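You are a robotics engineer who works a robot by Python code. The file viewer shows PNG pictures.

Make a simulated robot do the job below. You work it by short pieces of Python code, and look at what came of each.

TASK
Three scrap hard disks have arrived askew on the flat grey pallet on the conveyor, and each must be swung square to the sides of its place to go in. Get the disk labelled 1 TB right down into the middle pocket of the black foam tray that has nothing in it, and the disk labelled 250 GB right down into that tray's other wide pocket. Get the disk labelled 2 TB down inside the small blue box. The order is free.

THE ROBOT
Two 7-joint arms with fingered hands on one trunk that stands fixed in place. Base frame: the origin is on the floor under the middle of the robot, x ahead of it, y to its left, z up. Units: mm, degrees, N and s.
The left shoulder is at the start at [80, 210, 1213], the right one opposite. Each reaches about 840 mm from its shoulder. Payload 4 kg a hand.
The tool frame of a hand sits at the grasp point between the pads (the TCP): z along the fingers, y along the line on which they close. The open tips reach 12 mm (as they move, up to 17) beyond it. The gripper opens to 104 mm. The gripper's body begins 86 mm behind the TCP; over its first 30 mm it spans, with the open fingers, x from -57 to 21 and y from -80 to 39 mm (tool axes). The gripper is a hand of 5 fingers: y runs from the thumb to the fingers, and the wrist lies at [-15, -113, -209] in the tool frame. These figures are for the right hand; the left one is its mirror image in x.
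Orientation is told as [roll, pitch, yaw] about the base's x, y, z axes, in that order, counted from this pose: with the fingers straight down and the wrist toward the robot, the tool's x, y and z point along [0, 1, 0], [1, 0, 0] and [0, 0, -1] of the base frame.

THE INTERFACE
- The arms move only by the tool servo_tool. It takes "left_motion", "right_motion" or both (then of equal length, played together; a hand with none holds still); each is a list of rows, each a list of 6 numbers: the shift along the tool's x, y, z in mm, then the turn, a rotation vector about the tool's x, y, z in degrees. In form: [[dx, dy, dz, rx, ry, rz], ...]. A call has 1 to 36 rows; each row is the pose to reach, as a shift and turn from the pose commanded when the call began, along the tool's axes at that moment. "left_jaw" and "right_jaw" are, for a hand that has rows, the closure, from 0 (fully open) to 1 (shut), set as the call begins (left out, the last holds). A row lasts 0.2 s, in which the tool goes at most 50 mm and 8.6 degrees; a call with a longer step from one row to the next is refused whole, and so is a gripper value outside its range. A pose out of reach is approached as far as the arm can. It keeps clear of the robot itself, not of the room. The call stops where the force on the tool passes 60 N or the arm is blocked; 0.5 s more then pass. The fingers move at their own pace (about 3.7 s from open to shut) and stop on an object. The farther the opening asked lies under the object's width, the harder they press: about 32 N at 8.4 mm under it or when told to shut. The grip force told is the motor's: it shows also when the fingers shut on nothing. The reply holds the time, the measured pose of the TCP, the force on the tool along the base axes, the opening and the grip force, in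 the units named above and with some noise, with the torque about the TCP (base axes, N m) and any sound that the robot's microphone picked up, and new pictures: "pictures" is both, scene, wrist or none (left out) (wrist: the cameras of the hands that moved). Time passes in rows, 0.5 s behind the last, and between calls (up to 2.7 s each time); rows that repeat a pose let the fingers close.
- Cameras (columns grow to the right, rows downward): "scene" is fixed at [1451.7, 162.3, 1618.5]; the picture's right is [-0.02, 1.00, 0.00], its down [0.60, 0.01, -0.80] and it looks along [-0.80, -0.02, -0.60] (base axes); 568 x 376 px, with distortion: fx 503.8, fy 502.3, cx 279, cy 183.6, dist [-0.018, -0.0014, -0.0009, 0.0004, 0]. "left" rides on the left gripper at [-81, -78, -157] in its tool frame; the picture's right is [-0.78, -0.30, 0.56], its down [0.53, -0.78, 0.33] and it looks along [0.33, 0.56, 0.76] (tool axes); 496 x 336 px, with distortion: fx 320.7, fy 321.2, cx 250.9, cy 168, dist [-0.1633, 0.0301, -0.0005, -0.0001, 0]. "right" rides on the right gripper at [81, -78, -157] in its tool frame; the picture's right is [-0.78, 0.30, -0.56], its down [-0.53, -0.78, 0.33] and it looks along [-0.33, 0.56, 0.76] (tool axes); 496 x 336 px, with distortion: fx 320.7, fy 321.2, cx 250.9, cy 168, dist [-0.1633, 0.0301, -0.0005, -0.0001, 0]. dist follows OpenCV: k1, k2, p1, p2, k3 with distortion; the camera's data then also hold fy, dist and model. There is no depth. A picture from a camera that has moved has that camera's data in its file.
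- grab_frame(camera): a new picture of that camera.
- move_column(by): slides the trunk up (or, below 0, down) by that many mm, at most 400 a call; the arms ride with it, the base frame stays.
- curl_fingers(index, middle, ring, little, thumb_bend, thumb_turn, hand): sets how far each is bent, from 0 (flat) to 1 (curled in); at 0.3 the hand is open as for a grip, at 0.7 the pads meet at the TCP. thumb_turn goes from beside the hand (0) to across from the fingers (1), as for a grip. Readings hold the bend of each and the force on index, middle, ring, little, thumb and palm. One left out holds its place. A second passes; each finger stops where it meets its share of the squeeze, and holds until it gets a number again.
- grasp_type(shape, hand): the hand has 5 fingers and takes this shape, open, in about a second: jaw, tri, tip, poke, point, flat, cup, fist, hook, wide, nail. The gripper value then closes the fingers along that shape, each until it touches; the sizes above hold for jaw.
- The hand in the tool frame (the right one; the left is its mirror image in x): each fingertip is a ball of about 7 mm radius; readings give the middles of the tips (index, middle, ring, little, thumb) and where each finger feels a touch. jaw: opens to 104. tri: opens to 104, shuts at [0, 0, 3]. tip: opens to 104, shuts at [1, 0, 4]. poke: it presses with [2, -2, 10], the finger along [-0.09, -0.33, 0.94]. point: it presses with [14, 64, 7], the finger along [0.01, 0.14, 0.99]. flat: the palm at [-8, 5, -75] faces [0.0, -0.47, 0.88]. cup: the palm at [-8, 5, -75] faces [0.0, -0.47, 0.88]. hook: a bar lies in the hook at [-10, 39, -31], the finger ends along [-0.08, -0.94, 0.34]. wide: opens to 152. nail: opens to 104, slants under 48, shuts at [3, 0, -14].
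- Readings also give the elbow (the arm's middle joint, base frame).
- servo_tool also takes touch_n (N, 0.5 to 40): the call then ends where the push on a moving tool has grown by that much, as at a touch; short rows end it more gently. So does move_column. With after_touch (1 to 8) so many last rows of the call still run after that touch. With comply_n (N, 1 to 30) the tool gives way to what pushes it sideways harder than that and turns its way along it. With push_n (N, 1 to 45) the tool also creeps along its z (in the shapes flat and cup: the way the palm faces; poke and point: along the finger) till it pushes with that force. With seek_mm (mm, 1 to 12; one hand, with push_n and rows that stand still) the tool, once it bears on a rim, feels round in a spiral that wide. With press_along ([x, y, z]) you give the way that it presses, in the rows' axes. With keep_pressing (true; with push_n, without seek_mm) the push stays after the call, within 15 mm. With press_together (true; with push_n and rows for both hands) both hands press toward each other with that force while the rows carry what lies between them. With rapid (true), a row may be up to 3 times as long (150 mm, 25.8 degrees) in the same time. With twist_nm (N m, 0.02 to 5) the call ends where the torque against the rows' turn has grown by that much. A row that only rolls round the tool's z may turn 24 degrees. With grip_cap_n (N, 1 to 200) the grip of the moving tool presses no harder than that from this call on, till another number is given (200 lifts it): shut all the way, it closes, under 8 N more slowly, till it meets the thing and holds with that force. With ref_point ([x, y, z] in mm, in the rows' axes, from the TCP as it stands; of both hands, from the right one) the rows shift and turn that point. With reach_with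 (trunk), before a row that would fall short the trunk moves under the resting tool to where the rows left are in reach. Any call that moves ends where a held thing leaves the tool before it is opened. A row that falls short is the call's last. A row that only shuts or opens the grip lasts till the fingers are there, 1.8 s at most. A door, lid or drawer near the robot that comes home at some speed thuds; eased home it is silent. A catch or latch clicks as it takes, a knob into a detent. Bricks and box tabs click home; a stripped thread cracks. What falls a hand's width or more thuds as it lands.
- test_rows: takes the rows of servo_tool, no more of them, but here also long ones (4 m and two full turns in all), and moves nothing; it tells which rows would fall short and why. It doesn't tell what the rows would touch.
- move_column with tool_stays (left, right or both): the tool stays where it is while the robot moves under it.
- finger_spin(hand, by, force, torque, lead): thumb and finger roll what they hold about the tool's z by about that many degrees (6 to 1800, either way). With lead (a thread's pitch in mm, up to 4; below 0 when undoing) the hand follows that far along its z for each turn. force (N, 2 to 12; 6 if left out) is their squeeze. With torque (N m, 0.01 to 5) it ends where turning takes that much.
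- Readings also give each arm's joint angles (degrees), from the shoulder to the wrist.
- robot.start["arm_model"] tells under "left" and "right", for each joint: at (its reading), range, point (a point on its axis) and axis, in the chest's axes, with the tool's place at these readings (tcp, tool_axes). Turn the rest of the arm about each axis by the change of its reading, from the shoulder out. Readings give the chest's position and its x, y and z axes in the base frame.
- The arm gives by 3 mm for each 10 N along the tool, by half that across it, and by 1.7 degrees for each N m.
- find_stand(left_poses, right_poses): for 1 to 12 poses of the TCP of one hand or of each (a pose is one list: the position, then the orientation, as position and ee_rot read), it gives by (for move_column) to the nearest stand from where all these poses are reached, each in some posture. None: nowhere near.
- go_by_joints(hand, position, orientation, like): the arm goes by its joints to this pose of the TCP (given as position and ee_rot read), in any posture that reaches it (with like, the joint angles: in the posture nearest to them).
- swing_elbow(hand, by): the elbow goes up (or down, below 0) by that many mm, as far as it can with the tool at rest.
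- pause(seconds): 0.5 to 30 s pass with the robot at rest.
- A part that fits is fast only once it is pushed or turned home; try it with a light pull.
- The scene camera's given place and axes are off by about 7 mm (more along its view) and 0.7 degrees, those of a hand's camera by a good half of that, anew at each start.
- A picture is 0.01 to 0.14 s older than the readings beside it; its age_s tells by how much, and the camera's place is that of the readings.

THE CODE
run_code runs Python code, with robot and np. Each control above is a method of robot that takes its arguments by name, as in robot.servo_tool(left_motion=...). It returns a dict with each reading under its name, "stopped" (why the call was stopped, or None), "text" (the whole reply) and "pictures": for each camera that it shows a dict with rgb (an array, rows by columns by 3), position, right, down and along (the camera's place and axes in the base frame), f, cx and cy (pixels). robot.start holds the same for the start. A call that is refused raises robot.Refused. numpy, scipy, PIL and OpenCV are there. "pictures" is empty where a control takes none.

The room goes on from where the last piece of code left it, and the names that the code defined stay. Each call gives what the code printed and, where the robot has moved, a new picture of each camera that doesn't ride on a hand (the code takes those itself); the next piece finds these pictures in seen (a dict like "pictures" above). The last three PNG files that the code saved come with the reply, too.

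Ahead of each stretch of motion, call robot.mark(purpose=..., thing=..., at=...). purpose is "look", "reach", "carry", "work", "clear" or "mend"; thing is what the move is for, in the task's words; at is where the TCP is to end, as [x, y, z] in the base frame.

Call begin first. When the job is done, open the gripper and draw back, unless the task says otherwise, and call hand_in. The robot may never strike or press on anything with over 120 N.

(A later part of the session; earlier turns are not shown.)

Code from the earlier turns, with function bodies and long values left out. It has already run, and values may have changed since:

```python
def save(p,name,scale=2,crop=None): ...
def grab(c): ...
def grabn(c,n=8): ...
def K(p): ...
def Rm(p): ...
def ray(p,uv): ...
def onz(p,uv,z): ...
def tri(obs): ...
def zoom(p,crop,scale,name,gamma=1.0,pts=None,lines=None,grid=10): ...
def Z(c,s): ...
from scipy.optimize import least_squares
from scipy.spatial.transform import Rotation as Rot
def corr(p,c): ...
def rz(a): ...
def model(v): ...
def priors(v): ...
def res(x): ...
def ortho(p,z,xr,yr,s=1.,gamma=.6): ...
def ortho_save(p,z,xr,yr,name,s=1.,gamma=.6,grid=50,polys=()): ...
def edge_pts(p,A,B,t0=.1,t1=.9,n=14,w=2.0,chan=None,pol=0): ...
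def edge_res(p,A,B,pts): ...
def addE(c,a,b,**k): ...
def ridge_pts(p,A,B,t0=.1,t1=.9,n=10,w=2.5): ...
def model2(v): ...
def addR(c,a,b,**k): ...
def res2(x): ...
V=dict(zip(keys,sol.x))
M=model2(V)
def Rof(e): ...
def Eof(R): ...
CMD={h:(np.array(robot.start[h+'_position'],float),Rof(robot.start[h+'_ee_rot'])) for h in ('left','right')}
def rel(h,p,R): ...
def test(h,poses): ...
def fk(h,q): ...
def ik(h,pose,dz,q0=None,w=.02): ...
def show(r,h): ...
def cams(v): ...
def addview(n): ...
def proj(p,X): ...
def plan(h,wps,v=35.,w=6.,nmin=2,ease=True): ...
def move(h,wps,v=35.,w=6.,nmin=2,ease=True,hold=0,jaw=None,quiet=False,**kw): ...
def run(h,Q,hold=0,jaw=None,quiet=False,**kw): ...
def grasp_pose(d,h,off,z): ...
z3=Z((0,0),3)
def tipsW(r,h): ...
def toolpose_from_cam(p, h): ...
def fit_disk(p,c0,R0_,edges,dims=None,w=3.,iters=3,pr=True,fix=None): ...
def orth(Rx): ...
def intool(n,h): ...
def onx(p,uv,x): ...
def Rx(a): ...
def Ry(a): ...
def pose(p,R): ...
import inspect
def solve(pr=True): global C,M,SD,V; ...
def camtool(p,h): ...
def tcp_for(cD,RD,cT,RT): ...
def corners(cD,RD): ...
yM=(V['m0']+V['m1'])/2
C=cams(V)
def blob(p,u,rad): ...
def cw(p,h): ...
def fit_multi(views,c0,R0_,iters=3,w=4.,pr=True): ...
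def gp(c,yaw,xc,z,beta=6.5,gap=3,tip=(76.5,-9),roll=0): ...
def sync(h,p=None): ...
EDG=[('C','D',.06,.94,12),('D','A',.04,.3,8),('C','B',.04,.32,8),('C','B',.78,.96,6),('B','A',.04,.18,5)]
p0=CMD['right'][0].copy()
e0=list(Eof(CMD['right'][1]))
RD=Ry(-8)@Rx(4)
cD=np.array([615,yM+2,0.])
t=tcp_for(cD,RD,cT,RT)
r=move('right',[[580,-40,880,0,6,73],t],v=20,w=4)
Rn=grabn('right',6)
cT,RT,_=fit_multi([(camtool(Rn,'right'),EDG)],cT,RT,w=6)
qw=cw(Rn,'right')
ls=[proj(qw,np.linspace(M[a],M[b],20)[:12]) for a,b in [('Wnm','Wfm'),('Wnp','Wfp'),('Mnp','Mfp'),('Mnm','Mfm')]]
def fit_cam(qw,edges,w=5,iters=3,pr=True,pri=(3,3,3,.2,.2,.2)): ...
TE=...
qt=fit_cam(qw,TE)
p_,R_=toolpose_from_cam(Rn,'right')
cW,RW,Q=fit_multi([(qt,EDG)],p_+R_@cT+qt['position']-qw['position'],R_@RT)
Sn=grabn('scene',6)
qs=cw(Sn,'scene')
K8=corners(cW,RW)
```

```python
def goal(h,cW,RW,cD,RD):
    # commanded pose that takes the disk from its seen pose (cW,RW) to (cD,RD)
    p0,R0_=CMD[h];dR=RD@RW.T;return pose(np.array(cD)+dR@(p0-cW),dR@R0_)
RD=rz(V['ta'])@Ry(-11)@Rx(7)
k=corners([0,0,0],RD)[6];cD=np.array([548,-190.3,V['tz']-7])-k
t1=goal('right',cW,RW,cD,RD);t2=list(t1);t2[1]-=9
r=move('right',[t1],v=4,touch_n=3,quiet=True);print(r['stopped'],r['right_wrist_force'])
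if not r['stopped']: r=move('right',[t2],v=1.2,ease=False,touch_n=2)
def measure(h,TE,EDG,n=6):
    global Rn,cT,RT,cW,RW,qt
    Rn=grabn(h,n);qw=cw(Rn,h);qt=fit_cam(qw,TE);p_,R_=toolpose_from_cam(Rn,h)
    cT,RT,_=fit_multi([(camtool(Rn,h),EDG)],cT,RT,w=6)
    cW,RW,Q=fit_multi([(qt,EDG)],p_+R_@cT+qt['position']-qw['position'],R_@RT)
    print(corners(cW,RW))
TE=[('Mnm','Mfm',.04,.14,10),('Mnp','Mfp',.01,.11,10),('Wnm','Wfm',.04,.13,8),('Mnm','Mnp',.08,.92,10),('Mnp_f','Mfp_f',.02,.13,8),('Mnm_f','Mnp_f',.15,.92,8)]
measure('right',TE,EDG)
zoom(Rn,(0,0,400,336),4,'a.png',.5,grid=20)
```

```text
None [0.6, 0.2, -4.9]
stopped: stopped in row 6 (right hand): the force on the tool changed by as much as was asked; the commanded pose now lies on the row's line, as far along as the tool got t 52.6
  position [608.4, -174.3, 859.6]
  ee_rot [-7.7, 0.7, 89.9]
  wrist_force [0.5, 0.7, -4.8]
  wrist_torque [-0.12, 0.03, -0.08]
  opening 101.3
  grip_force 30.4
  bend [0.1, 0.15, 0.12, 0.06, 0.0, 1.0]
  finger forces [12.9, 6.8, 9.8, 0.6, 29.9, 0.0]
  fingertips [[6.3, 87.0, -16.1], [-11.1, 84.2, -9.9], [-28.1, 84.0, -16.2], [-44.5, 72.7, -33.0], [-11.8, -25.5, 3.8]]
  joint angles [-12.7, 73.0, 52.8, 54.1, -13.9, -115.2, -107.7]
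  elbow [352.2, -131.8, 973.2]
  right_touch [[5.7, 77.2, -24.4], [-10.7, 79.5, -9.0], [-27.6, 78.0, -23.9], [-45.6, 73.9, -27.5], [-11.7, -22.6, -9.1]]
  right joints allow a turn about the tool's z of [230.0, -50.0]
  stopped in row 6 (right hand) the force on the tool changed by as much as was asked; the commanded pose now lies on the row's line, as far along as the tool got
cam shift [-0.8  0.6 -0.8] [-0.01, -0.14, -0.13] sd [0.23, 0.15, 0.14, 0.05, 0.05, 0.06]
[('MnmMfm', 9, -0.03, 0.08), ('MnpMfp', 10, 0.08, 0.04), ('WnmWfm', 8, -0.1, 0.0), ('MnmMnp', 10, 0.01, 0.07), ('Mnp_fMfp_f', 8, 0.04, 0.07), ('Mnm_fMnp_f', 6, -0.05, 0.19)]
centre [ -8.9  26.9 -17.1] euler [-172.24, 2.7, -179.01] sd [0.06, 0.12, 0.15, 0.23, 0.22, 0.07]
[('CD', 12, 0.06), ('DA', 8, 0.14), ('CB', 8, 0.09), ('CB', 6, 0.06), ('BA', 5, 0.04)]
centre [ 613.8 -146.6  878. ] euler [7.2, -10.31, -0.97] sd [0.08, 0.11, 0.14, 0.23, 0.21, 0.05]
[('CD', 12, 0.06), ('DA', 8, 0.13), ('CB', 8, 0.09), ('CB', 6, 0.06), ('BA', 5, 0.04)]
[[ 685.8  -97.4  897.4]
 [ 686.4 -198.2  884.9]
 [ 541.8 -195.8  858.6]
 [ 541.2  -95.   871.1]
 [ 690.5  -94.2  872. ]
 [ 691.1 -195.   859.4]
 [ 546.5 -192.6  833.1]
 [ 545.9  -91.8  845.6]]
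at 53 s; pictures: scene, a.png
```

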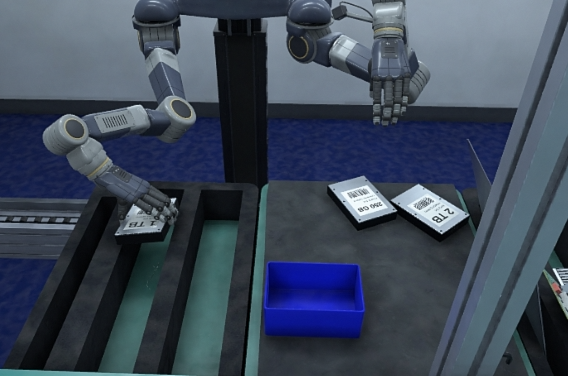

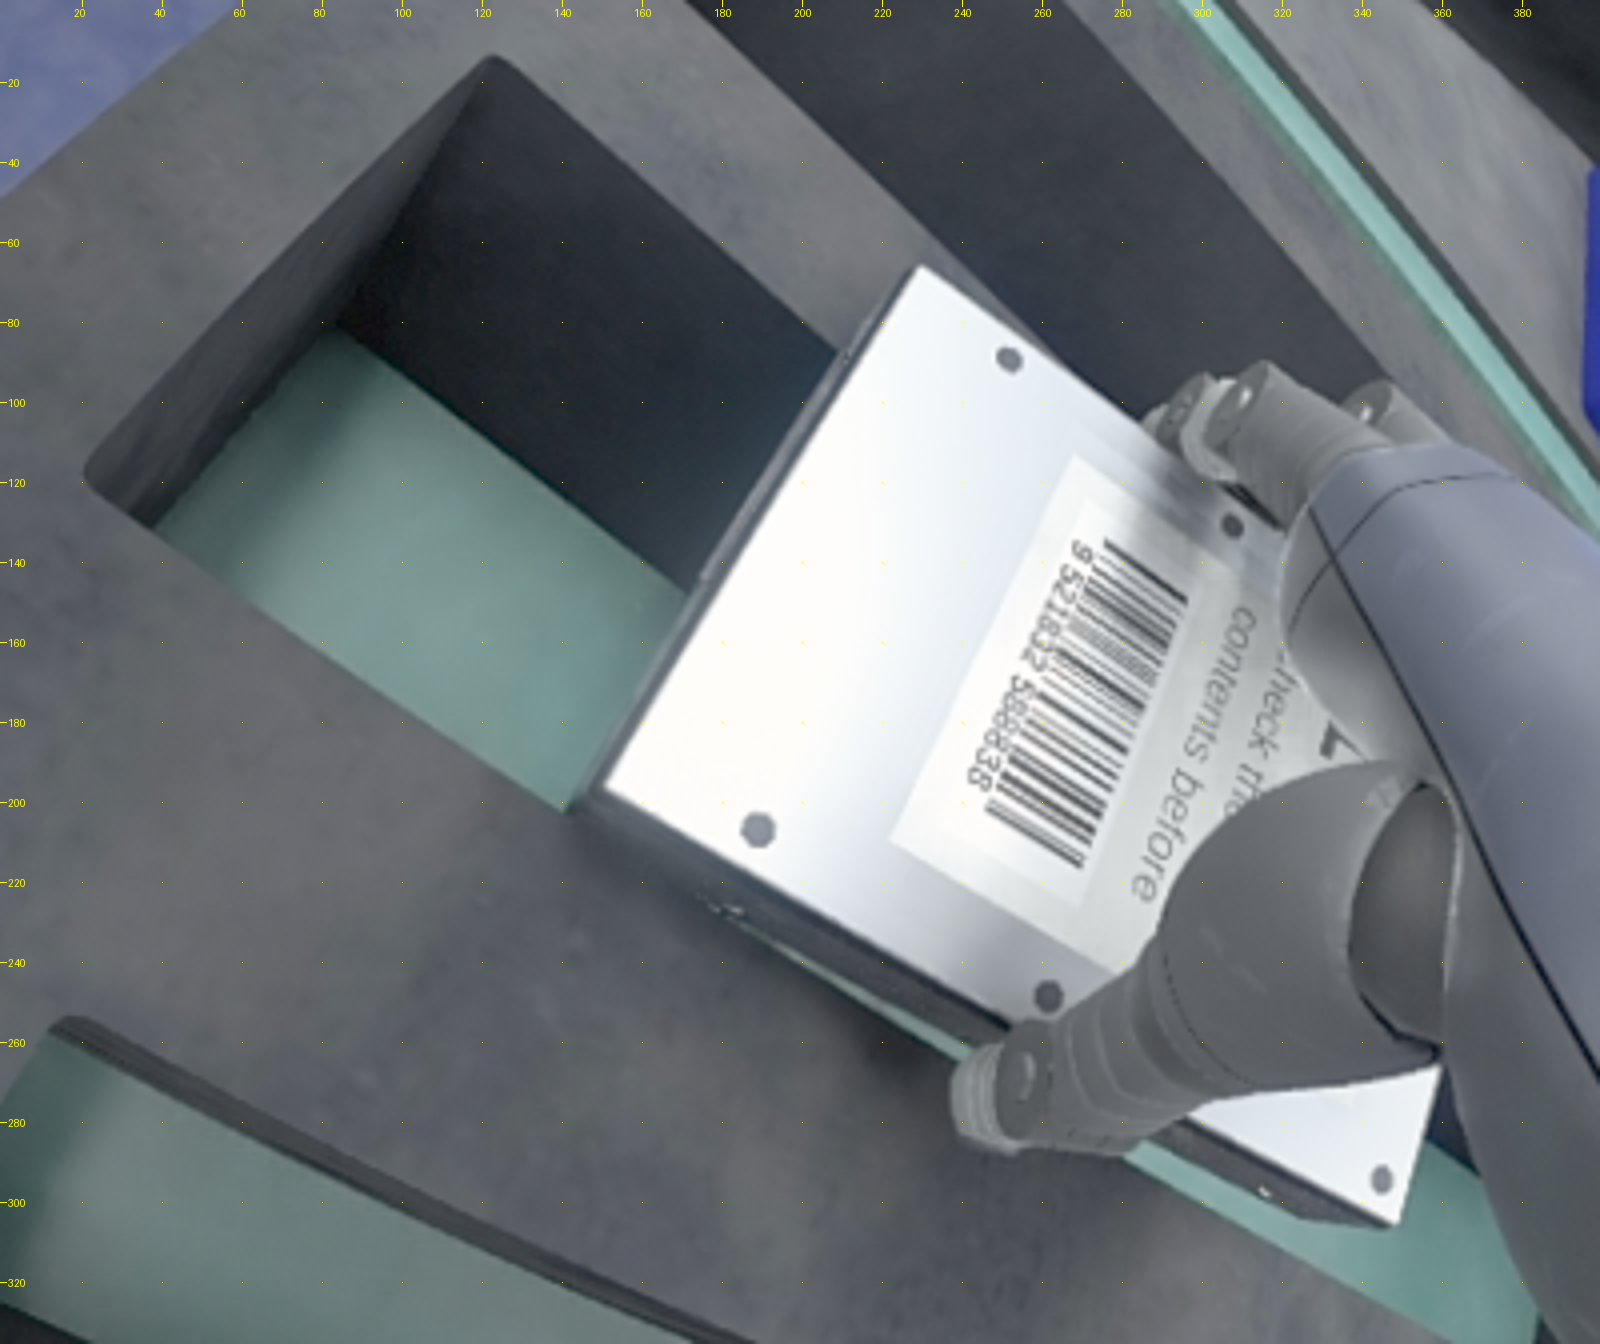

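```python
def sim2d(r0,u0,h0,mu,Wd,depth,T=1.0,dt=1e-4,vth=40.,mut=.6,w0=0.):
    # arrays; u from thumb-side wall, h from rim; mm, kg
    r=np.radians(np.array(r0,float));n=len(r);X=np.c_[u0,h0].astype(float);Vv=np.zeros((n,2));om=np.zeros(n)+w0
    m=.55;a,b=50.8,13.;I=m*((2*a)**2+(2*b)**2)/12;k=6e4;c=200.;g=9810.
    e0=np.c_[np.cos(r),np.sin(r)];n0=np.c_[-np.sin(r),np.cos(r)];TH=X-e0*(a+7)-n0*1
    vmax=np.zeros(n)
    for it in range(int(T/dt)):
        e=np.c_[np.cos(r),np.sin(r)];nn=np.c_[-np.sin(r),np.cos(r)];F=np.zeros((n,2));F[:,1]=-m*g;Tq=np.zeros(n)
        def con(P,N,d,mu_,vo=0):
            nonlocal F,Tq
            act=d>0
            if not act.any(): return
            rr=P-X;v=Vv+om[:,None]*np.c_[-rr[:,1],rr[:,0]]-vo;N=np.broadcast_to(N,(n,2));Tn=np.c_[-N[:,1],N[:,0]]
            fn=np.where(act,np.maximum(k*d-c*(v*N).sum(1),0),0);ft=-np.clip(1500*(v*Tn).sum(1),-mu_*fn,mu_*fn)
            f=fn[:,None]*N+ft[:,None]*Tn;F+=f;Tq+=rr[:,0]*f[:,1]-rr[:,1]*f[:,0]
        for sa in(-1,1):
            for sb_ in(-1,1):
                P=X+sa*a*e+sb_*b*nn
                con(P,np.array([0,1.]),-depth-P[:,1],mu)
                for d,N in((-P[:,0],[1.,0]),(P[:,0]-Wd,[-1.,0])):
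                    side=d<-P[:,1];con(P,np.array(N),np.where(side,d,0),mu);con(P,np.array([0,1.]),np.where(~side&(d>0),-P[:,1],0),mu)
        for Pr,rad,mu_,vo in((np.array([[0.,0]]),0,mu,0),(np.array([[Wd,0.]]),0,mu,0),(TH-e0*min(vth*it*dt,15),7,mut,-e0*vth*(vth*it*dt<15))):
            Pr=np.broadcast_to(Pr,(n,2));l=((Pr-X)*e).sum(1);t_=((Pr-X)*nn).sum(1)
            if rad==0:
                da=a-abs(l);db=b-abs(t_);N=np.where((da<db)[:,None],-np.sign(l)[:,None]*e,-np.sign(t_)[:,None]*nn);con(Pr,N,np.minimum(da,db),mu_)
            else:
                Pc=X+np.clip(l,-a,a)[:,None]*e+np.clip(t_,-b,b)[:,None]*nn;dv=Pc-Pr;dd=np.linalg.norm(dv,axis=1)+1e-9;con(Pc,dv/dd[:,None],rad-dd,mu_,vo)
        Vv+=F/m*dt;om+=Tq/I*dt;X+=Vv*dt;r+=om*dt;vmax=np.maximum(vmax,-Vv[:,1])
    return np.degrees(r),X,vmax
cases=[]
for r0 in (30,35,40,45,50):
    for s,gap in ((50,0),(56,0),(62,0),(68,0),(62,4),(68,8),(62,12)):
        for mu in (.4,.7,1.):
            a=np.radians(r0);e=np.array([np.cos(a),np.sin(a)]);nn=np.array([-np.sin(a),np.cos(a)])
            low=np.array([100.2,0])-s*e+gap*nn;X=low+50.8*e+13*nn;cases.append((r0,X[0],X[1],mu,s,gap,low[0],low[1]))
cs=np.array(cases);rf,Xf,vm=sim2d(cs[:,0],cs[:,1],cs[:,2],cs[:,3],100.2,99.4,T=1.3)
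for i in range(0,len(cs),3): print(cs[i,[0,4,5,6,7]],'thumb room',round(cs[i,6]*np.cos(np.radians(cs[i,0]))+cs[i,7]*np.sin(np.radians(cs[i,0]))),'final',rf[i:i+3],Xf[i:i+3,1],'v',vm[i:i+3].round())
```

```text
[ 30.   50.    0.   56.9 -25. ] thumb room 37 final [ 35.4  42.6 115.5] [  3.1   2.7 -48. ] v [ 46.  43. 990.]
[ 30.   56.    0.   51.7 -28. ] thumb room 31 final [ 36.8 111.  119.6] [ -0.6 -47.4 -48.9] v [ 62. 991. 945.]
[ 30.   62.    0.   46.5 -31. ] thumb room 25 final [ 38.  114.8  90. ] [ -4.4 -47.9 -48.6] v [ 82. 955. 951.]
[ 30.   68.    0.   41.3 -34. ] thumb room 19 final [ 86.8 115.3 121.4] [-48.  -48.  -49.3] v [898. 912. 919.]
[ 30.   62.    4.   44.5 -27.5] thumb room 25 final [ 93.  115.4  90. ] [-48.1 -48.  -48.6] v [934. 951. 945.]
[ 30.   68.    8.   37.3 -27.1] thumb room 19 final [108.6 114.6 119.8] [-47.2 -47.9 -48.9] v [913. 911. 913.]
[ 30.   62.   12.   40.5 -20.6] thumb room 25 final [108.2 116.1  90. ] [-47.2 -48.1 -48.6] v [944. 950. 944.]
[ 35.   50.    0.   59.2 -28.7] thumb room 32 final [36.6 43.2 90. ] [  2.1   1.3 -48.6] v [  47.   56. 1015.]
[ 35.   56.    0.   54.3 -32.1] thumb room 26 final [38.2 43.9 90. ] [ -1.9  -2.8 -48.6] v [ 60.  65. 982.]
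[ 35.   62.    0.   49.4 -35.6] thumb room 20 final [ 39.7 108.   90. ] [ -6.  -47.2 -48.6] v [ 76. 922. 949.]
[ 35.   68.    0.   44.5 -39. ] thumb room 14 final [ 40.9 113.4 119.6] [-10.2 -47.7 -48.9] v [ 91. 894. 899.]
[ 35.   62.    4.   47.1 -32.3] thumb room 20 final [ 38.8 113.   90. ] [ -5.6 -47.6 -48.6] v [186. 931. 939.]
[ 35.   68.    8.   39.9 -32.4] thumb room 14 final [106.7 113.3 118.4] [-47.1 -47.7 -48.6] v [891. 890. 890.]
[ 35.   62.   12.   42.5 -25.7] thumb room 20 final [ 85.8 114.1  90. ] [-47.9 -47.8 -48.6] v [925. 927. 934.]
[ 40.   50.    0.   61.9 -32.1] thumb room 27 final [41.1 45.6 50. ] [ 0.5 -0.1 -0.2] v [51. 60. 61.]
[ 40.   56.    0.   57.3 -36. ] thumb room 21 final [41.8 45.8 50.4] [-3.6 -4.3 -4.7] v [60. 72. 66.]
[ 40.   62.    0.   52.7 -39.9] thumb room 15 final [ 42.1  47.1 116.2] [ -7.7  -8.9 -48.2] v [ 72.  88. 928.]
[ 40.   68.    0.   48.1 -43.7] thumb room 9 final [ 42.7  48.5 118.5] [-11.9 -13.5 -48.6] v [ 84. 100. 880.]
[ 40.   62.    4.   50.1 -36.8] thumb room 15 final [ 41.1  86.7 117.5] [ -7.3 -48.  -48.4] v [174. 863. 921.]
[ 40.   68.    8.   43.  -37.6] thumb room 9 final [ 42.3 112.2  88.1] [-11.5 -47.5 -48.3] v [235. 869. 869.]
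[ 40.   62.   12.   45.  -30.7] thumb room 15 final [ 41.3 112.2 118.4] [ -7.2 -47.5 -48.6] v [304. 908. 913.]
[ 45.   50.    0.   64.8 -35.4] thumb room 21 final [45.9 47.6 53.3] [-1.1 -1.3 -1.7] v [54. 60. 63.]
[ 45.   56.    0.   60.6 -39.6] thumb room 15 final [46.3 48.  51.8] [-5.5 -5.8 -6.4] v [61. 70. 71.]
[ 45.   62.    0.   56.4 -43.8] thumb room 9 final [46.6 48.2 53. ] [ -9.9 -10.4 -11.2] v [70. 81. 92.]
[ 45.   68.    0.   52.1 -48.1] thumb room 3 final [46.7 48.9 54. ] [-14.3 -15.  -16.1] v [ 79.  90. 104.]
[ 45.   62.    4.   53.5 -41. ] thumb room 9 final [ 44.  47. 112.] [ -9.1  -9.9 -47.5] v [161. 161. 890.]
[ 45.   68.    8.   46.5 -42.4] thumb room 3 final [ 43.1 105.4 116.2] [-13.  -47.1 -48.2] v [216. 828. 848.]
[ 45.   62.   12.   47.9 -35.4] thumb room 9 final [ 41.8 109.  116. ] [ -8.7 -47.2 -48.1] v [281. 885. 892.]
[ 50.   50.    0.   68.1 -38.3] thumb room 14 final [50.7 51.4 55.7] [-2.7 -2.8 -3.2] v [58. 61. 68.]
[ 50.   56.    0.   64.2 -42.9] thumb room 8 final [51.  51.8 54.4] [-7.4 -7.6 -8. ] v [62. 69. 78.]
[ 50.   62.    0.   60.3 -47.5] thumb room 2 final [51.2 51.8 53.8] [-12.1 -12.3 -12.8] v [70. 77. 87.]
[ 50.   68.    0.   56.5 -52.1] thumb room -4 final [51.3 51.8 54.1] [-16.9 -17.  -17.7] v [77. 84. 93.]
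[ 50.   62.    4.   57.3 -44.9] thumb room 2 final [48.7 48.9 53.2] [-11.4 -11.5 -12.5] v [146. 146. 146.]
[ 50.   68.    8.   50.4 -46.9] thumb room -4 final [ 46.9  49.3 110.7] [-15.4 -16.2 -47.4] v [196. 196. 815.]
[ 50.   62.   12.   51.2 -39.8] thumb room 2 final [ 44.   49.8 113. ] [-10.3 -11.8 -47.6] v [255. 255. 871.]
at 53 s; pictures: none, as the robot has not moved
```

```python
src=inspect.getsource(sim2d) if False else None
def sim2d(r0,u0,h0,mu,Wd,depth,T=1.0,dt=1e-4,vth=60.,mut=.6,smax=10.,tw=.4,vw=100.,open_rim=False):
    r=np.radians(np.array(r0,float));n=len(r);X=np.c_[u0,h0].astype(float);Vv=np.zeros((n,2));om=np.zeros(n)
    m=.55;a,b=50.8,13.;I=m*((2*a)**2+(2*b)**2)/12;k=6e4;c=200.;g=9810.
    e0=np.c_[np.cos(r),np.sin(r)];n0=np.c_[-np.sin(r),np.cos(r)];TH=X-e0*(a+7)-n0*1
    vmax=np.zeros(n)
    for it in range(int(T/dt)):
        tt=it*dt
        e=np.c_[np.cos(r),np.sin(r)];nn=np.c_[-np.sin(r),np.cos(r)];F=np.zeros((n,2));F[:,1]=-m*g;Tq=np.zeros(n)
        def con(P,N,d,mu_,vo=0):
            nonlocal F,Tq
            act=d>0
            if not act.any(): return
            rr=P-X;v=Vv+om[:,None]*np.c_[-rr[:,1],rr[:,0]]-vo;N=np.broadcast_to(N,(n,2));Tn=np.c_[-N[:,1],N[:,0]]
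            fn=np.where(act,np.maximum(k*d-c*(v*N).sum(1),0),0);ft=-np.clip(1500*(v*Tn).sum(1),-mu_*fn,mu_*fn)
            f=fn[:,None]*N+ft[:,None]*Tn;F+=f;Tq+=rr[:,0]*f[:,1]-rr[:,1]*f[:,0]
        for sa in(-1,1):
            for sb_ in(-1,1):
                P=X+sa*a*e+sb_*b*nn
                con(P,np.array([0,1.]),-depth-P[:,1],mu)
                for d,N in((-P[:,0],[1.,0]),(P[:,0]-Wd,[-1.,0])):
                    side=d<-P[:,1];con(P,np.array(N),np.where(side,d,0),mu);con(P,np.array([0,1.]),np.where(~side&(d>0),-P[:,1],0),mu)
        for Pr,rad,mu_,vo in((np.array([[0.,0]]),0,mu,0),(np.array([[Wd,0.]]),0,mu,0),(TH-e0*min(vth*tt,smax)+n0*vw*max(tt-tw,0),7,mut,-e0*vth*(vth*tt<smax)+n0*vw*(tt>tw))):
            Pr=np.broadcast_to(Pr,(n,2));l=((Pr-X)*e).sum(1);t_=((Pr-X)*nn).sum(1)
            if rad==0:
                da=a-abs(l);db=b-abs(t_);N=np.where((da<db)[:,None],-np.sign(l)[:,None]*e,-np.sign(t_)[:,None]*nn);con(Pr,N,np.minimum(da,db),mu_)
            else:
                Pc=X+np.clip(l,-a,a)[:,None]*e+np.clip(t_,-b,b)[:,None]*nn;dv=Pc-Pr;dd=np.linalg.norm(dv,axis=1)+1e-9;con(Pc,dv/dd[:,None],rad-dd,mu_,vo)
        Vv+=F/m*dt;om+=Tq/I*dt;X+=Vv*dt;r+=om*dt;vmax=np.maximum(vmax,-Vv[:,1])
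    return np.degrees(r),X,vmax
cases=[]
for r0 in (35,40,45,50,55,60):
    for over in (-10,-3,3,10):
        for mu in (.4,.7,1.):
            a=np.radians(r0);e=np.array([np.cos(a),np.sin(a)]);nn=np.array([-np.sin(a),np.cos(a)])
            u0=100.2+over-101.6*e[0];h0=max(min((24-u0*e[0])/e[1],4),{55:-20,60:-12}.get(r0,-30));X=np.array([u0,h0])+50.8*e+13*nn;cases.append((r0,X[0],X[1],mu,over,u0,h0))
cs=np.array(cases);rf,Xf,vm=sim2d(cs[:,0],cs[:,1],cs[:,2],cs[:,3],100.2,99.4,T=1.3)
for i in range(0,len(cs),3): print(cs[i,[0,4,5,6,2]],'final',rf[i:i+3],Xf[i:i+3,1],'v',vm[i:i+3].round())
```

```text
[ 35.  -10.    7.    4.   43.8] final [54.9 15.  13. ] [-50.4   0.5   2.1] v [1077.  657.  656.]
[35.  -3.  14.   4.  43.8] final [53.2 50.  50. ] [-51.  -52.2 -52.2] v [1104. 1105. 1105.]
[35.   3.  20.   4.  43.8] final [58.1 55.8 55.8] [-49.5 -50.1 -50.2] v [1076. 1077. 1077.]
[35.  10.  27.   3.3 43.1] final [111.1 113.4 115.7] [-47.4 -47.7 -48.1] v [976. 970. 964.]
[ 40.  -10.   12.4   4.   46.6] final [52.4 48.4 48.4] [-51.3 -52.9 -52.9] v [1111. 1112. 1112.]
[40.  -3.  19.4  4.  46.6] final [58.2 57.  57.2] [-49.5 -49.8 -49.7] v [1076. 1052. 1050.]
[40.   3.  25.4  4.  46.6] final [109.9 110.7 112.3] [-47.3 -47.4 -47.6] v [988. 980. 974.]
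[40.  10.  32.4 -1.2 41.4] final [ 93.  119.3 122.4] [-48.1 -48.8 -49.6] v [961. 955. 953.]
[ 45.  -10.   18.4   4.   49.1] final [58.1 55.4 55.4] [-49.5 -50.3 -50.3] v [1079. 1060. 1058.]
[45.  -3.  25.4  4.  49.1] final [109.9  91.9 112.1] [-47.3 -48.3 -47.5] v [980. 967. 962.]
[45.   3.  31.4  2.6 47.7] final [113.5 118.1 121. ] [-47.7 -48.6 -49.2] v [958. 951. 949.]
[45.  10.  38.4 -4.4 40.7] final [117.2 124.8  89.3] [-48.4 -50.4 -48.5] v [951. 951. 954.]
[ 50.  -10.   24.9   4.   51.3] final [86.6 92.1 86.1] [-48.  -48.2 -47.9] v [975. 959. 952.]
[50.  -3.  31.9  4.  51.3] final [113.8 118.6 121.6] [-47.8 -48.7 -49.4] v [956. 950. 947.]
[50.   3.  37.9 -0.5 46.8] final [117.4 124.1 129.1] [-48.4 -50.1 -51.9] v [949. 947. 950.]
[50.  10.  44.9 -6.3 40.9] final [120.9  92.   90. ] [-49.2 -48.3 -48.6] v [962. 968. 954.]
[ 55.  -10.   31.9   4.   53.1] final [113.5 117.7 121.3] [-47.7 -48.5 -49.3] v [953. 946. 942.]
[55.  -3.  38.9  2.  51.1] final [120.  126.4  90. ] [-49.  -50.9 -48.6] v [960. 962. 959.]
[55.   3.  44.9 -2.2 46.9] final [123.6  90.   90. ] [-50.  -48.6 -48.6] v [978. 976. 963.]
[55.  10.  51.9 -7.1 42. ] final [121.9  90.  137.5] [-49.5 -48.6 -55.6] v [979. 979. 911.]
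[ 60.  -10.   39.4   4.   54.5] final [121.  127.8  90. ] [-49.3 -51.4 -48.6] v [965. 969. 960.]
[60.  -3.  46.4  0.9 51.4] final [125.7  90.  137.4] [-50.6 -48.6 -55.5] v [992. 981. 948.]
[60.   3.  52.4 -2.5 48. ] final [ 92.1 137.9 137. ] [-48.2 -55.8 -55.3] v [1012.  995.  868.]
[60.  10.  59.4 -6.6 43.9] final [118.  138.  136.5] [-48.5 -55.8 -55.1] v [1005. 1007.  868.]
at 53 s; pictures: none, as the robot has not moved
```

```python
cases=[]
for r0 in (38,41,44,47):
    for over in (-16,-12,-8,-4):
        for mut in (.45,.7,1.1):
            a=np.radians(r0);e=np.array([np.cos(a),np.sin(a)]);nn=np.array([-np.sin(a),np.cos(a)])
            u0=100.2+over-101.6*e[0];h0=4;X=np.array([u0,h0])+50.8*e+13*nn;cases.append((r0,X[0],X[1],mut,over,u0,h0))
cs=np.array(cases);rf,Xf,vm=sim2d(cs[:,0],cs[:,1],cs[:,2],.7,100.2,99.4,T=1.3,mut=cs[:,3],smax=5,vth=30)
for i in range(0,len(cs),3): print(cs[i,[0,4,5,6,2]],'final',rf[i:i+3],Xf[i:i+3,1],'v',vm[i:i+3].round())
RD=rz(V['ta'])@Rx(41);k=corners([0,0,0],RD)[5:7].mean(0)
cD=np.array([630,-194.1+21,V['tz']+10])-k
t=goal('right',cW,RW,cD,RD);print(t,corners(cD,RD));print(test('right',[t]));print(ik('right',t,-140,r['right_joint angles']))
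```

```text
[ 38.  -16.    4.1   4.   45.5] final [54. -0.  0.] [-50.7  13.   13. ] v [956. 637. 638.]
[ 38.  -12.    8.1   4.   45.5] final [53.6 55.1 15. ] [-50.9 -50.4   0.5] v [981. 941. 779.]
[38.  -8.  12.1  4.  45.5] final [52.3 53.  56.7] [-51.3 -51.1 -49.9] v [1100. 1066.  968.]
[38.  -4.  16.1  4.  45.5] final [92.5 59.3 60. ] [-48.2 -49.2 -49. ] v [1078. 1010.  964.]
[ 41.  -16.    7.5   4.   47.1] final [15.  54.6 54.5] [  0.5 -50.6 -50.6] v [838. 948. 935.]
[ 41.  -12.   11.5   4.   47.1] final [51.8 49.5 56.3] [-51.5 -52.4 -50. ] v [1102. 1092.  963.]
[41.  -8.  15.5  4.  47.1] final [92.7 59.3 59.3] [-48.1 -49.2 -49.2] v [1080. 1025.  961.]
[41.  -4.  19.5  4.  47.1] final [90.1 63.2 63.7] [-48.6 -48.3 -48.2] v [1063.  982.  957.]
[ 44.  -16.   11.1   4.   48.6] final [51.5 48.5 53.8] [-51.6 -52.8 -50.8] v [1102. 1111.  988.]
[ 44.  -12.   15.1   4.   48.6] final [92.2 56.  58.7] [-48.2 -50.1 -49.3] v [1080. 1045.  956.]
[44.  -8.  19.1  4.  48.6] final [90.4 62.7 63.1] [-48.6 -48.4 -48.3] v [1064.  988.  954.]
[44.  -4.  23.1  4.  48.6] final [ 90.5 111.2  86.7] [-48.6 -47.4 -48. ] v [1049.  959.  946.]
[ 47.  -16.   14.9   4.   50. ] final [90.4 54.2 58.7] [-48.6 -50.7 -49.3] v [1080. 1060.  952.]
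[ 47.  -12.   18.9   4.   50. ] final [90.  62.8 62.9] [-48.6 -48.4 -48.3] v [1062.  991.  951.]
[47.  -8.  22.9  4.  50. ] final [90.3 88.8 93.6] [-48.6 -48.4 -48. ] v [1048.  957.  945.]
[47.  -4.  26.9  4.  50. ] final [ 89.2 115.7 114.9] [-48.5 -48.1 -47.9] v [1036.  954.  951.]
[621.8437209460141, -165.39461216822951, 874.036029804395, 1.96005577723314, -33.259037209598624, 91.13746196441328] [[ 703.5 -113.6  937.1]
 [ 703.5 -190.3  870.5]
 [ 556.5 -190.2  870.5]
 [ 556.5 -113.5  937.1]
 [ 703.5  -96.5  917.4]
 [ 703.5 -173.1  850.8]
 [ 556.5 -173.1  850.8]
 [ 556.5  -96.4  917.4]]
every row is in reach
right fingertips at the last pose, as now bent (base frame): [[614.0, -103.0, 937.0], [631.0, -102.0, 931.0], [648.0, -104.0, 935.0], [665.0, -121.0, 942.0], [633.0, -185.0, 858.0]]
(array([  12.8,   80.1,   67.4,    6.9,   -0. , -108. , -103. ]), np.float64(0.047663898050523144), array([ 372.1, -258.3, 1015.3]), array([ 648. , -374.2,  986.3]), np.float64(596.4935557510014))
at 53 s; pictures: scene
```

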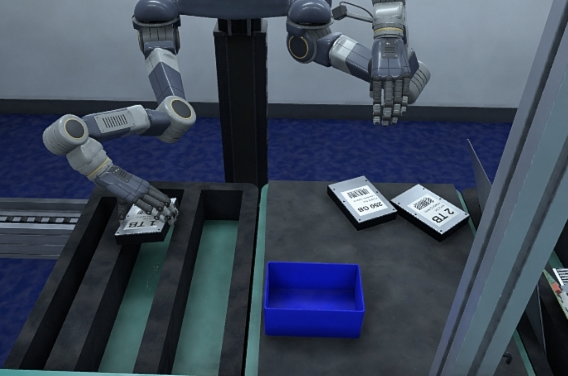

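```python
RD=rz(V['ta'])@Rx(42);k=corners([0,0,0],RD)[5:7].mean(0)
cD=np.array([585,-194.1+20,V['tz']+9])-k
t=goal('right',cW,RW,cD,RD)
RDm=rz(V['ta'])@Ry(-5)@Rx(22);km=corners([0,0,0],RDm)[5:7].mean(0)
tm=goal('right',cW,RW,np.array([602,-194.1+10,V['tz']+12])-km,RDm)
robot.mark(purpose='carry',thing='disk labelled 1 TB',at=t[:3])
r=move('right',[tm,t],v=10,w=3.5)
Rn=grabn('right',6);qw=cw(Rn,'right')
cT,RT,_=fit_multi([(camtool(Rn,'right'),EDG)],cT,RT,w=6)
p_,R_=toolpose_from_cam(Rn,'right');cW,RW=p_+R_@cT,R_@RT;K8=corners(cW,RW);print(K8)
ls=[proj(qw,np.linspace(M[a],M[b],20)[:9]) for a,b in [('Wnm','Wfm'),('Wnp','Wfp'),('Mnp','Mfp'),('Mnm','Mfm')]]
zoom(Rn,(0,0,496,336),3,'a.png',.5,grid=20,lines=ls)
Sn=grabn('scene',6);qs=cw(Sn,'scene')
zoom(Sn,(90,150,220,270),9,'b.png',.5,lines=[proj(qs,K8[[0,1,5,4,0]])])
```

```text
stopped: None t 56.4
  position [577.8, -167.2, 874.7]
  ee_rot [1.5, -34.2, 91.8]
  wrist_force [0.4, 0.3, -4.9]
  wrist_torque [-0.07, 0.01, 0.01]
  opening 101.3
  grip_force 29.9
  bend [0.1, 0.15, 0.12, 0.06, 0.0, 1.0]
  finger forces [11.7, 6.3, 9.9, 0.7, 31.7, 0.0]
  fingertips [[6.3, 87.0, -16.1], [-11.1, 84.2, -9.9], [-27.1, 83.3, -15.8], [-44.5, 72.7, -33.0], [-12.9, -25.8, 4.3]]
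  joint angles [2.7, 92.3, 126.9, 38.2, -65.2, -115.6, -122.9]
  elbow [376.6, -207.5, 1093.2]
  right_touch [[6.5, 77.6, -24.8], [-11.2, 80.2, -10.6], [-27.6, 78.5, -25.0], [-45.5, 73.8, -26.6], [-10.6, -23.5, -9.8]]
  right joints allow a turn about the tool's z of [80.0, -10.0]
centre [ -9.   26.9 -17.2] euler [-172.21, 3.09, -179.37] sd [0.06, 0.12, 0.15, 0.24, 0.23, 0.07]
[('CD', 12, 0.06), ('DA', 8, 0.46), ('CB', 8, 0.33), ('CB', 6, 0.08), ('BA', 5, 0.04)]
[[ 659.5 -117.6  940.7]
 [ 661.1 -193.1  872.7]
 [ 514.1 -194.1  870.3]
 [ 512.5 -118.6  938.3]
 [ 659.7 -100.2  921.3]
 [ 661.3 -175.7  853.3]
 [ 514.4 -176.6  850.9]
 [ 512.7 -101.1  918.9]]
at 56 s; pictures: scene, a.png, b.png
```

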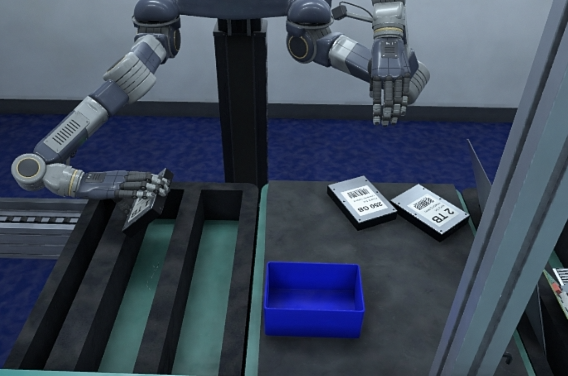

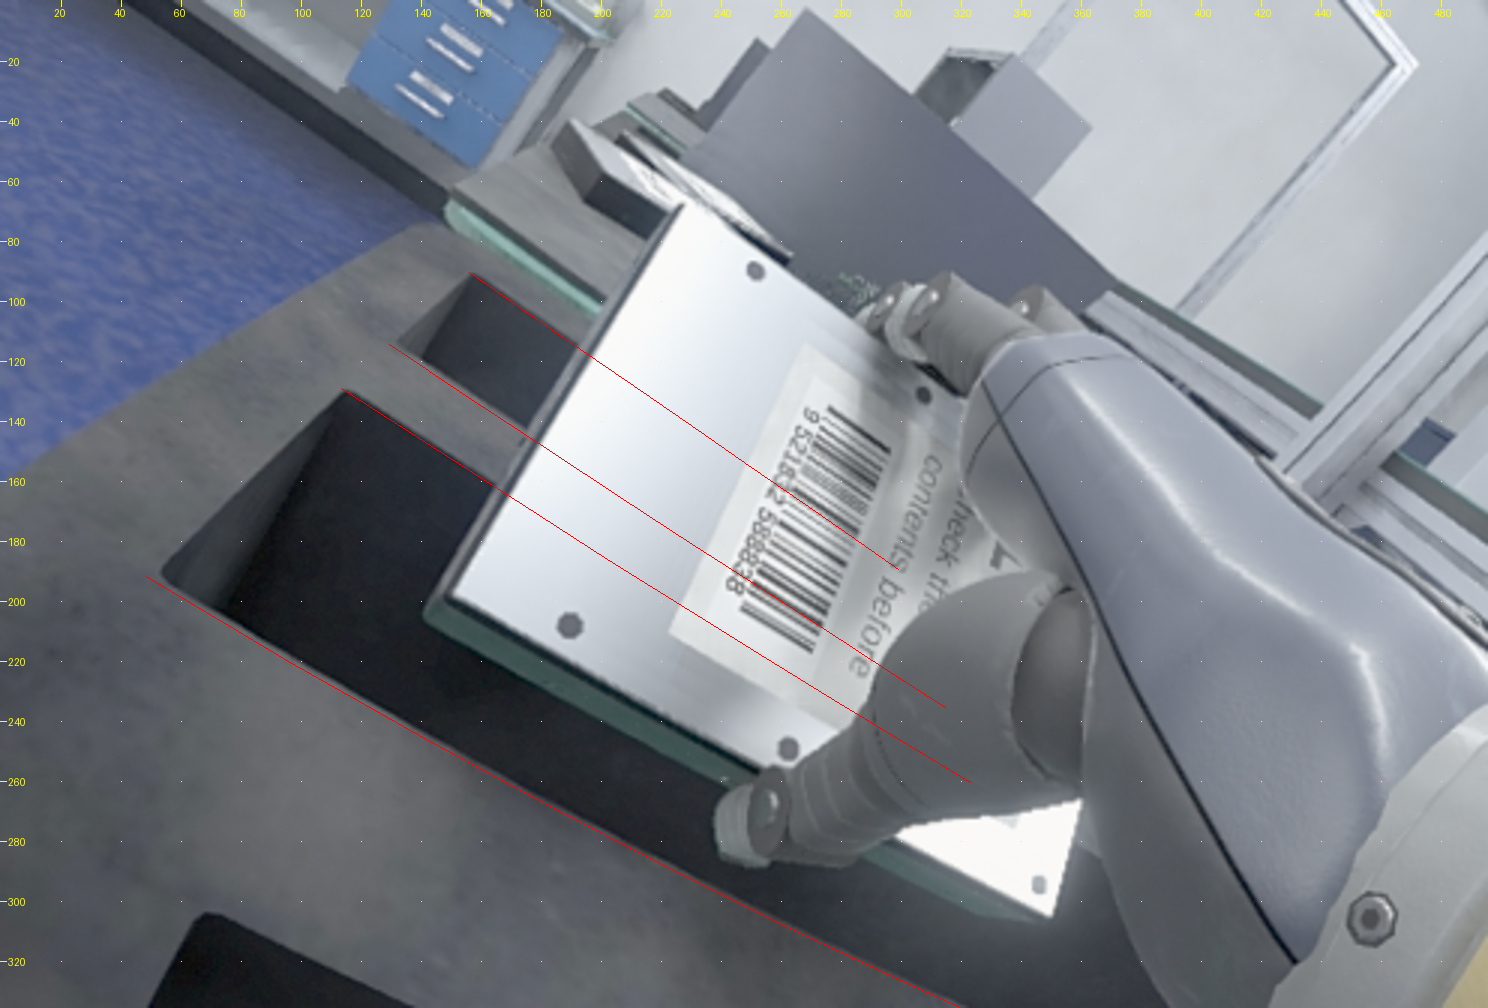

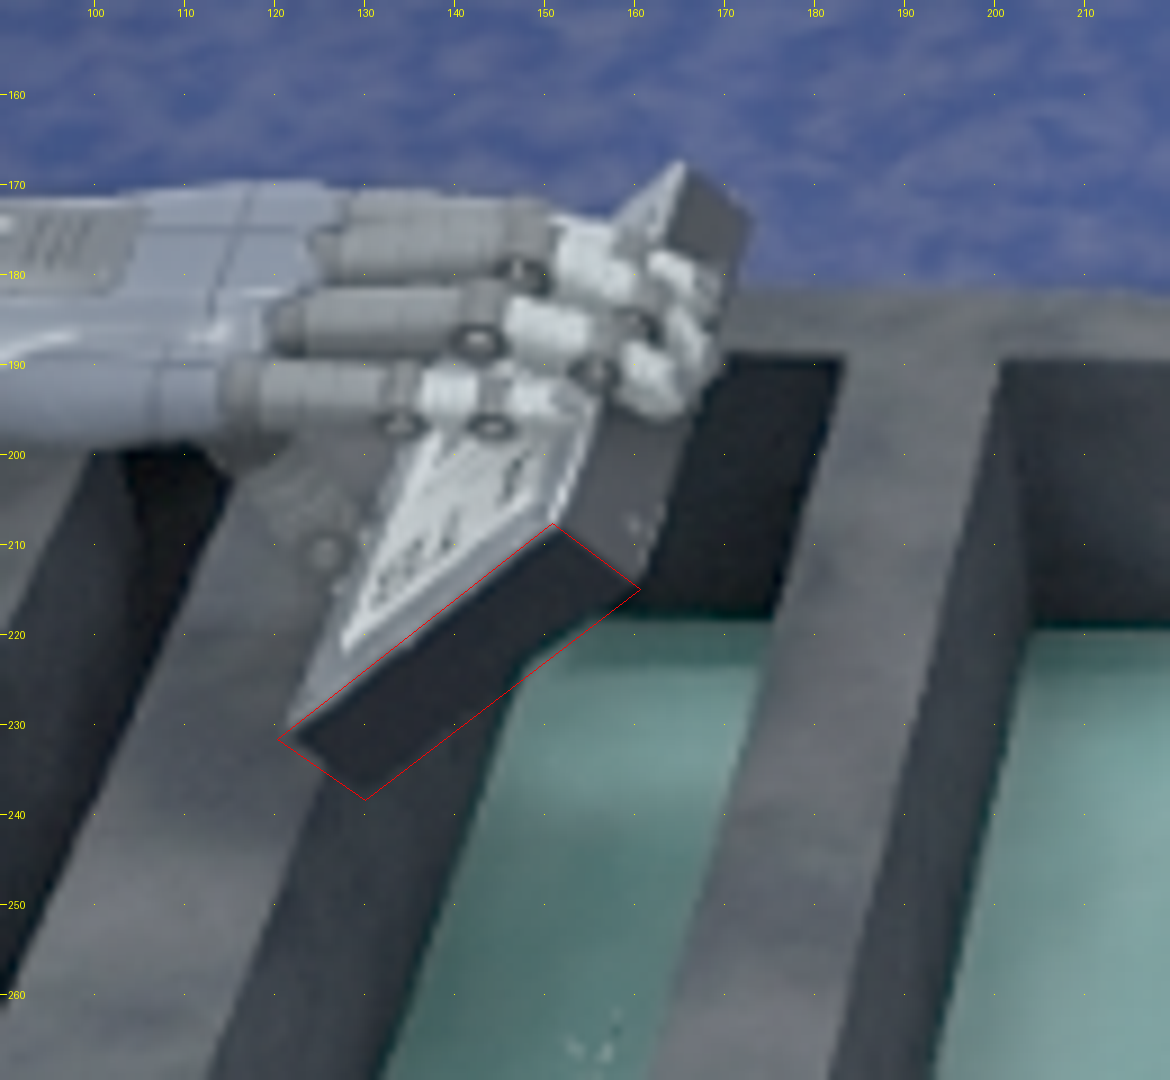

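```python
print('plate corner',tri([(qw,z3(805,9)),(C['S0'],(467,139))]))
t[1]+=3.5;t[2]-=3
r=move('right',[t],v=2,quiet=True,touch_n=4);print(r['stopped'])
robot.mark(purpose='clear',thing='disk labelled 1 TB',at=t[:3])
r=robot.curl_fingers(thumb_bend=.42,hand='right');show(r,'right');print(r['text'][-200:])
Rn=grabn('right',3);Sn=grabn('scene',3)
zoom(Rn,(0,0,496,336),3,'a.png',.5,grid=20)
zoom(Sn,(90,150,220,290),8,'b.png',.5)
```

```text
plate corner (array([ 533.8,  535.6, 1041.4]), [np.float64(0.2881870580875084), np.float64(0.2881870580876686)])
None
stopped: None t 58.7
  position [575.8, -162.8, 875.5]
  ee_rot [0.7, -34.4, 92.4]
  wrist_force [-2.8, 2.1, 5.1]
  wrist_torque [-0.21, -0.16, -0.02]
  opening 119.4
  grip_force 2.4
  bend [0.21, 0.2, 0.19, 0.06, 0.17, 1.0]
  finger forces [0.1, 0.0, 0.0, 0.0, 5.6, 0.0]
  fingertips [[6.5, 74.2, -7.2], [-10.8, 76.5, -7.2], [-26.7, 76.3, -10.3], [-44.1, 73.4, -31.8], [-38.6, -52.2, -7.9]]
  joint angles [1.9, 92.4, 126.7, 38.8, -64.8, -115.5, -123.5]
  elbow [382.5, -206.3, 1095.4]
  left_mean force [-0.08, -0.04, -0.24]
  right_mean force [-1.66, 1.42, 2.52]
  right_touch [None, None, None, None, [-38.6, -60.5, -0.6]]
right_elbow: [382.5, -206.3, 1095.4]
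trunk travel left (down, up): [-447.0, 393.0]
chest position: [3.6, 1.4, 1072.1]
chest axes: [[1.0, 0.0001, -0.002], [-0.0001, 1.0, -0.0013], [0.002, 0.0013, 1.0]]
at 59 s; pictures: scene, a.png, b.png
```

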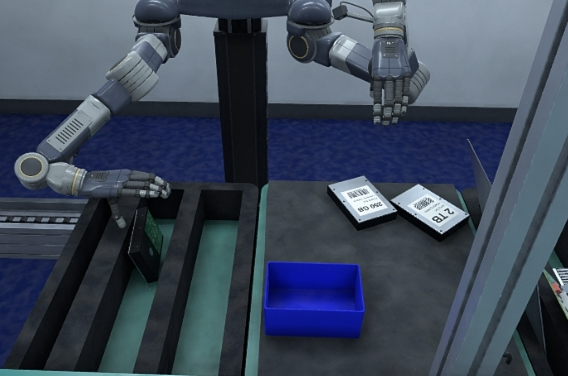

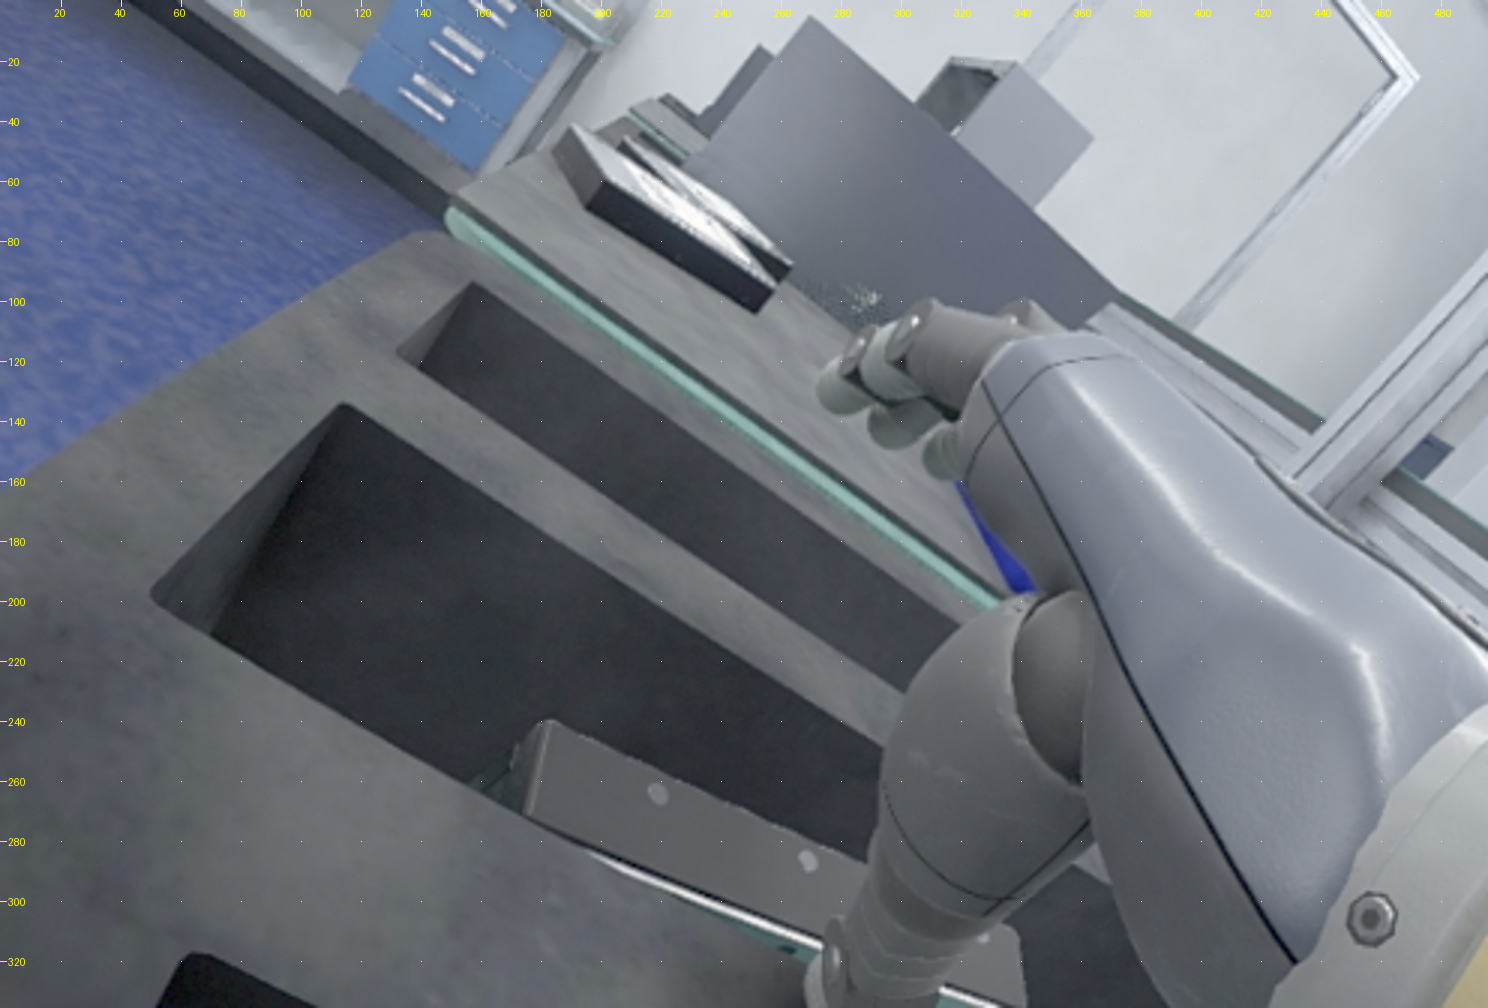

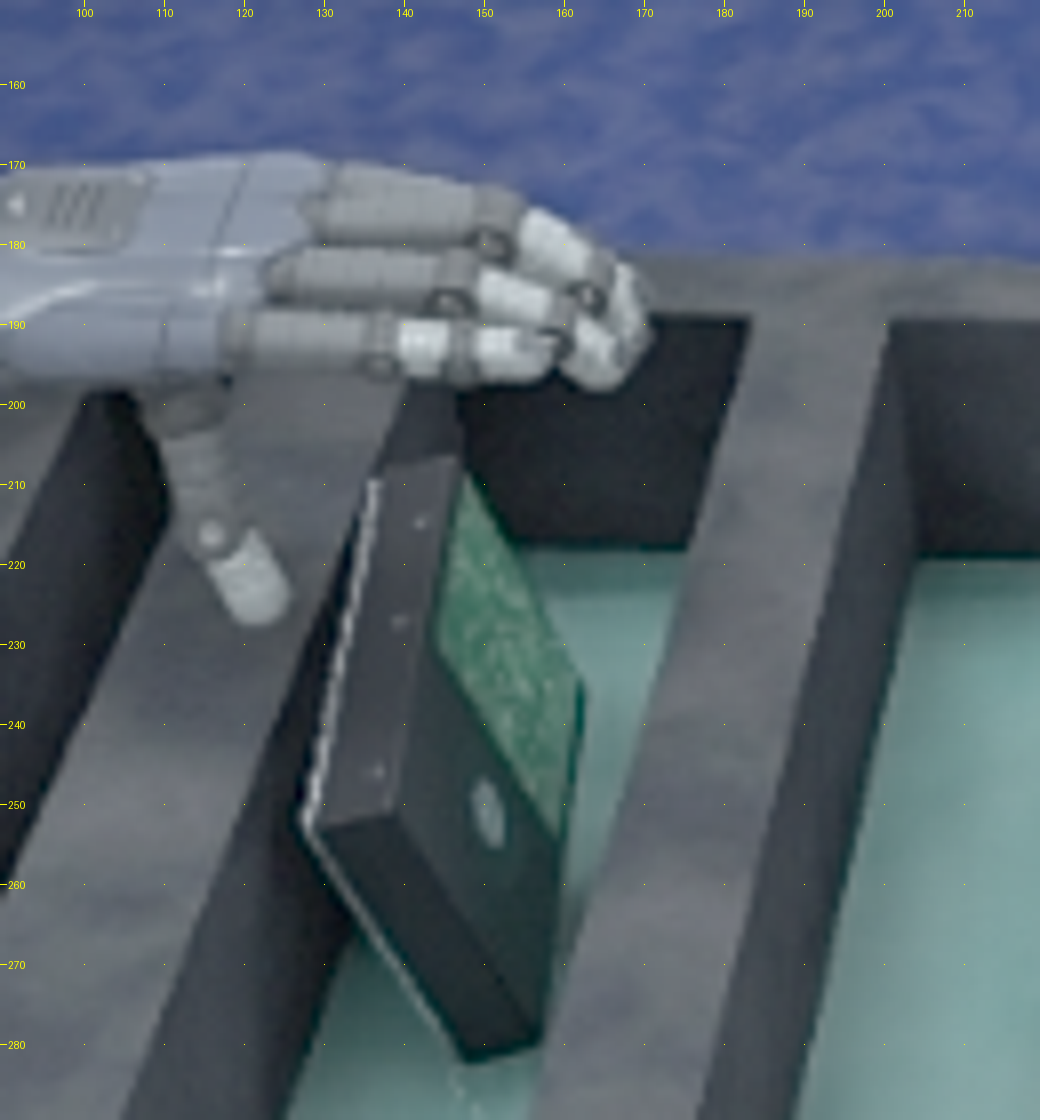

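```python
Rn=grabn('right',6);Sn=grabn('scene',10);Rn=grabn('right',6);qw=cw(Rn,'right');qs=cw(Sn,'scene')
s8=Z((90,150),8)
def fit_pts(obs,c0,e0,extra=None):
    def f(x):
        R=Rot.from_euler('xyz',x[3:],degrees=True).as_matrix()
        rr=[(proj(p,x[:3]+R@np.array(l))[0]-u)/s for p,l,u,s in obs]
        if extra: rr.append(extra(x[:3],R))
        return np.concatenate(rr)
    s=least_squares(f,np.r_[c0,e0]);print('pose',s.x,'res',s.fun)
    return s.x[:3],Rot.from_euler('xyz',s.x[3:],degrees=True).as_matrix()
c1,R1d=fit_pts([(qs,[72.5,49.7,0],s8(304,824),.4),(qs,[-72.5,49.7,0],s8(369,480),.4),(qs,[72.5,-49.7,0],s8(464,1060),.4),(qs,[-73.5,50.8,-24],s8(458,456),.6),(qs,[73.5,50.8,-24],s8(400,806),.6),(qw,[-73.5,50.8,-24],z3(551,719),3),(qw,[-73.5,50.8,-1],z3(524,815),3)],[600,-170,785],[110,0,8])
K8=corners(c1,R1d);print(K8)
def wire(p,K8): return [proj(p,np.linspace(K8[a],K8[b],6)) for a,b in[(0,1),(1,2),(2,3),(3,0),(4,5),(5,6),(6,7),(7,4),(0,4),(1,5),(2,6),(3,7)]]
zoom(Sn,(90,150,220,290),8,'b.png',.5,lines=wire(qs,K8));zoom(Rn,(0,0,496,336),3,'a.png',.5,grid=20,lines=wire(qw,K8))
```

```text
pose [ 620.4 -170.6  793.   105.1   -1.1    7.9] res [ 1.4  0.3  0.8 -0.1 -0.1  1.6 -2.2 -0.6 -1.8 -1.  -0.7 -1.1  0.  -0.5]
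[[ 694.  -173.8  843.5]
 [ 692.3 -147.3  745.4]
 [ 546.7 -167.5  742.5]
 [ 548.4 -194.   840.6]
 [ 690.4 -148.8  850.3]
 [ 688.7 -122.4  752.2]
 [ 543.1 -142.6  749.3]
 [ 544.8 -169.   847.4]]
at 59 s; pictures: b.png, a.png
```

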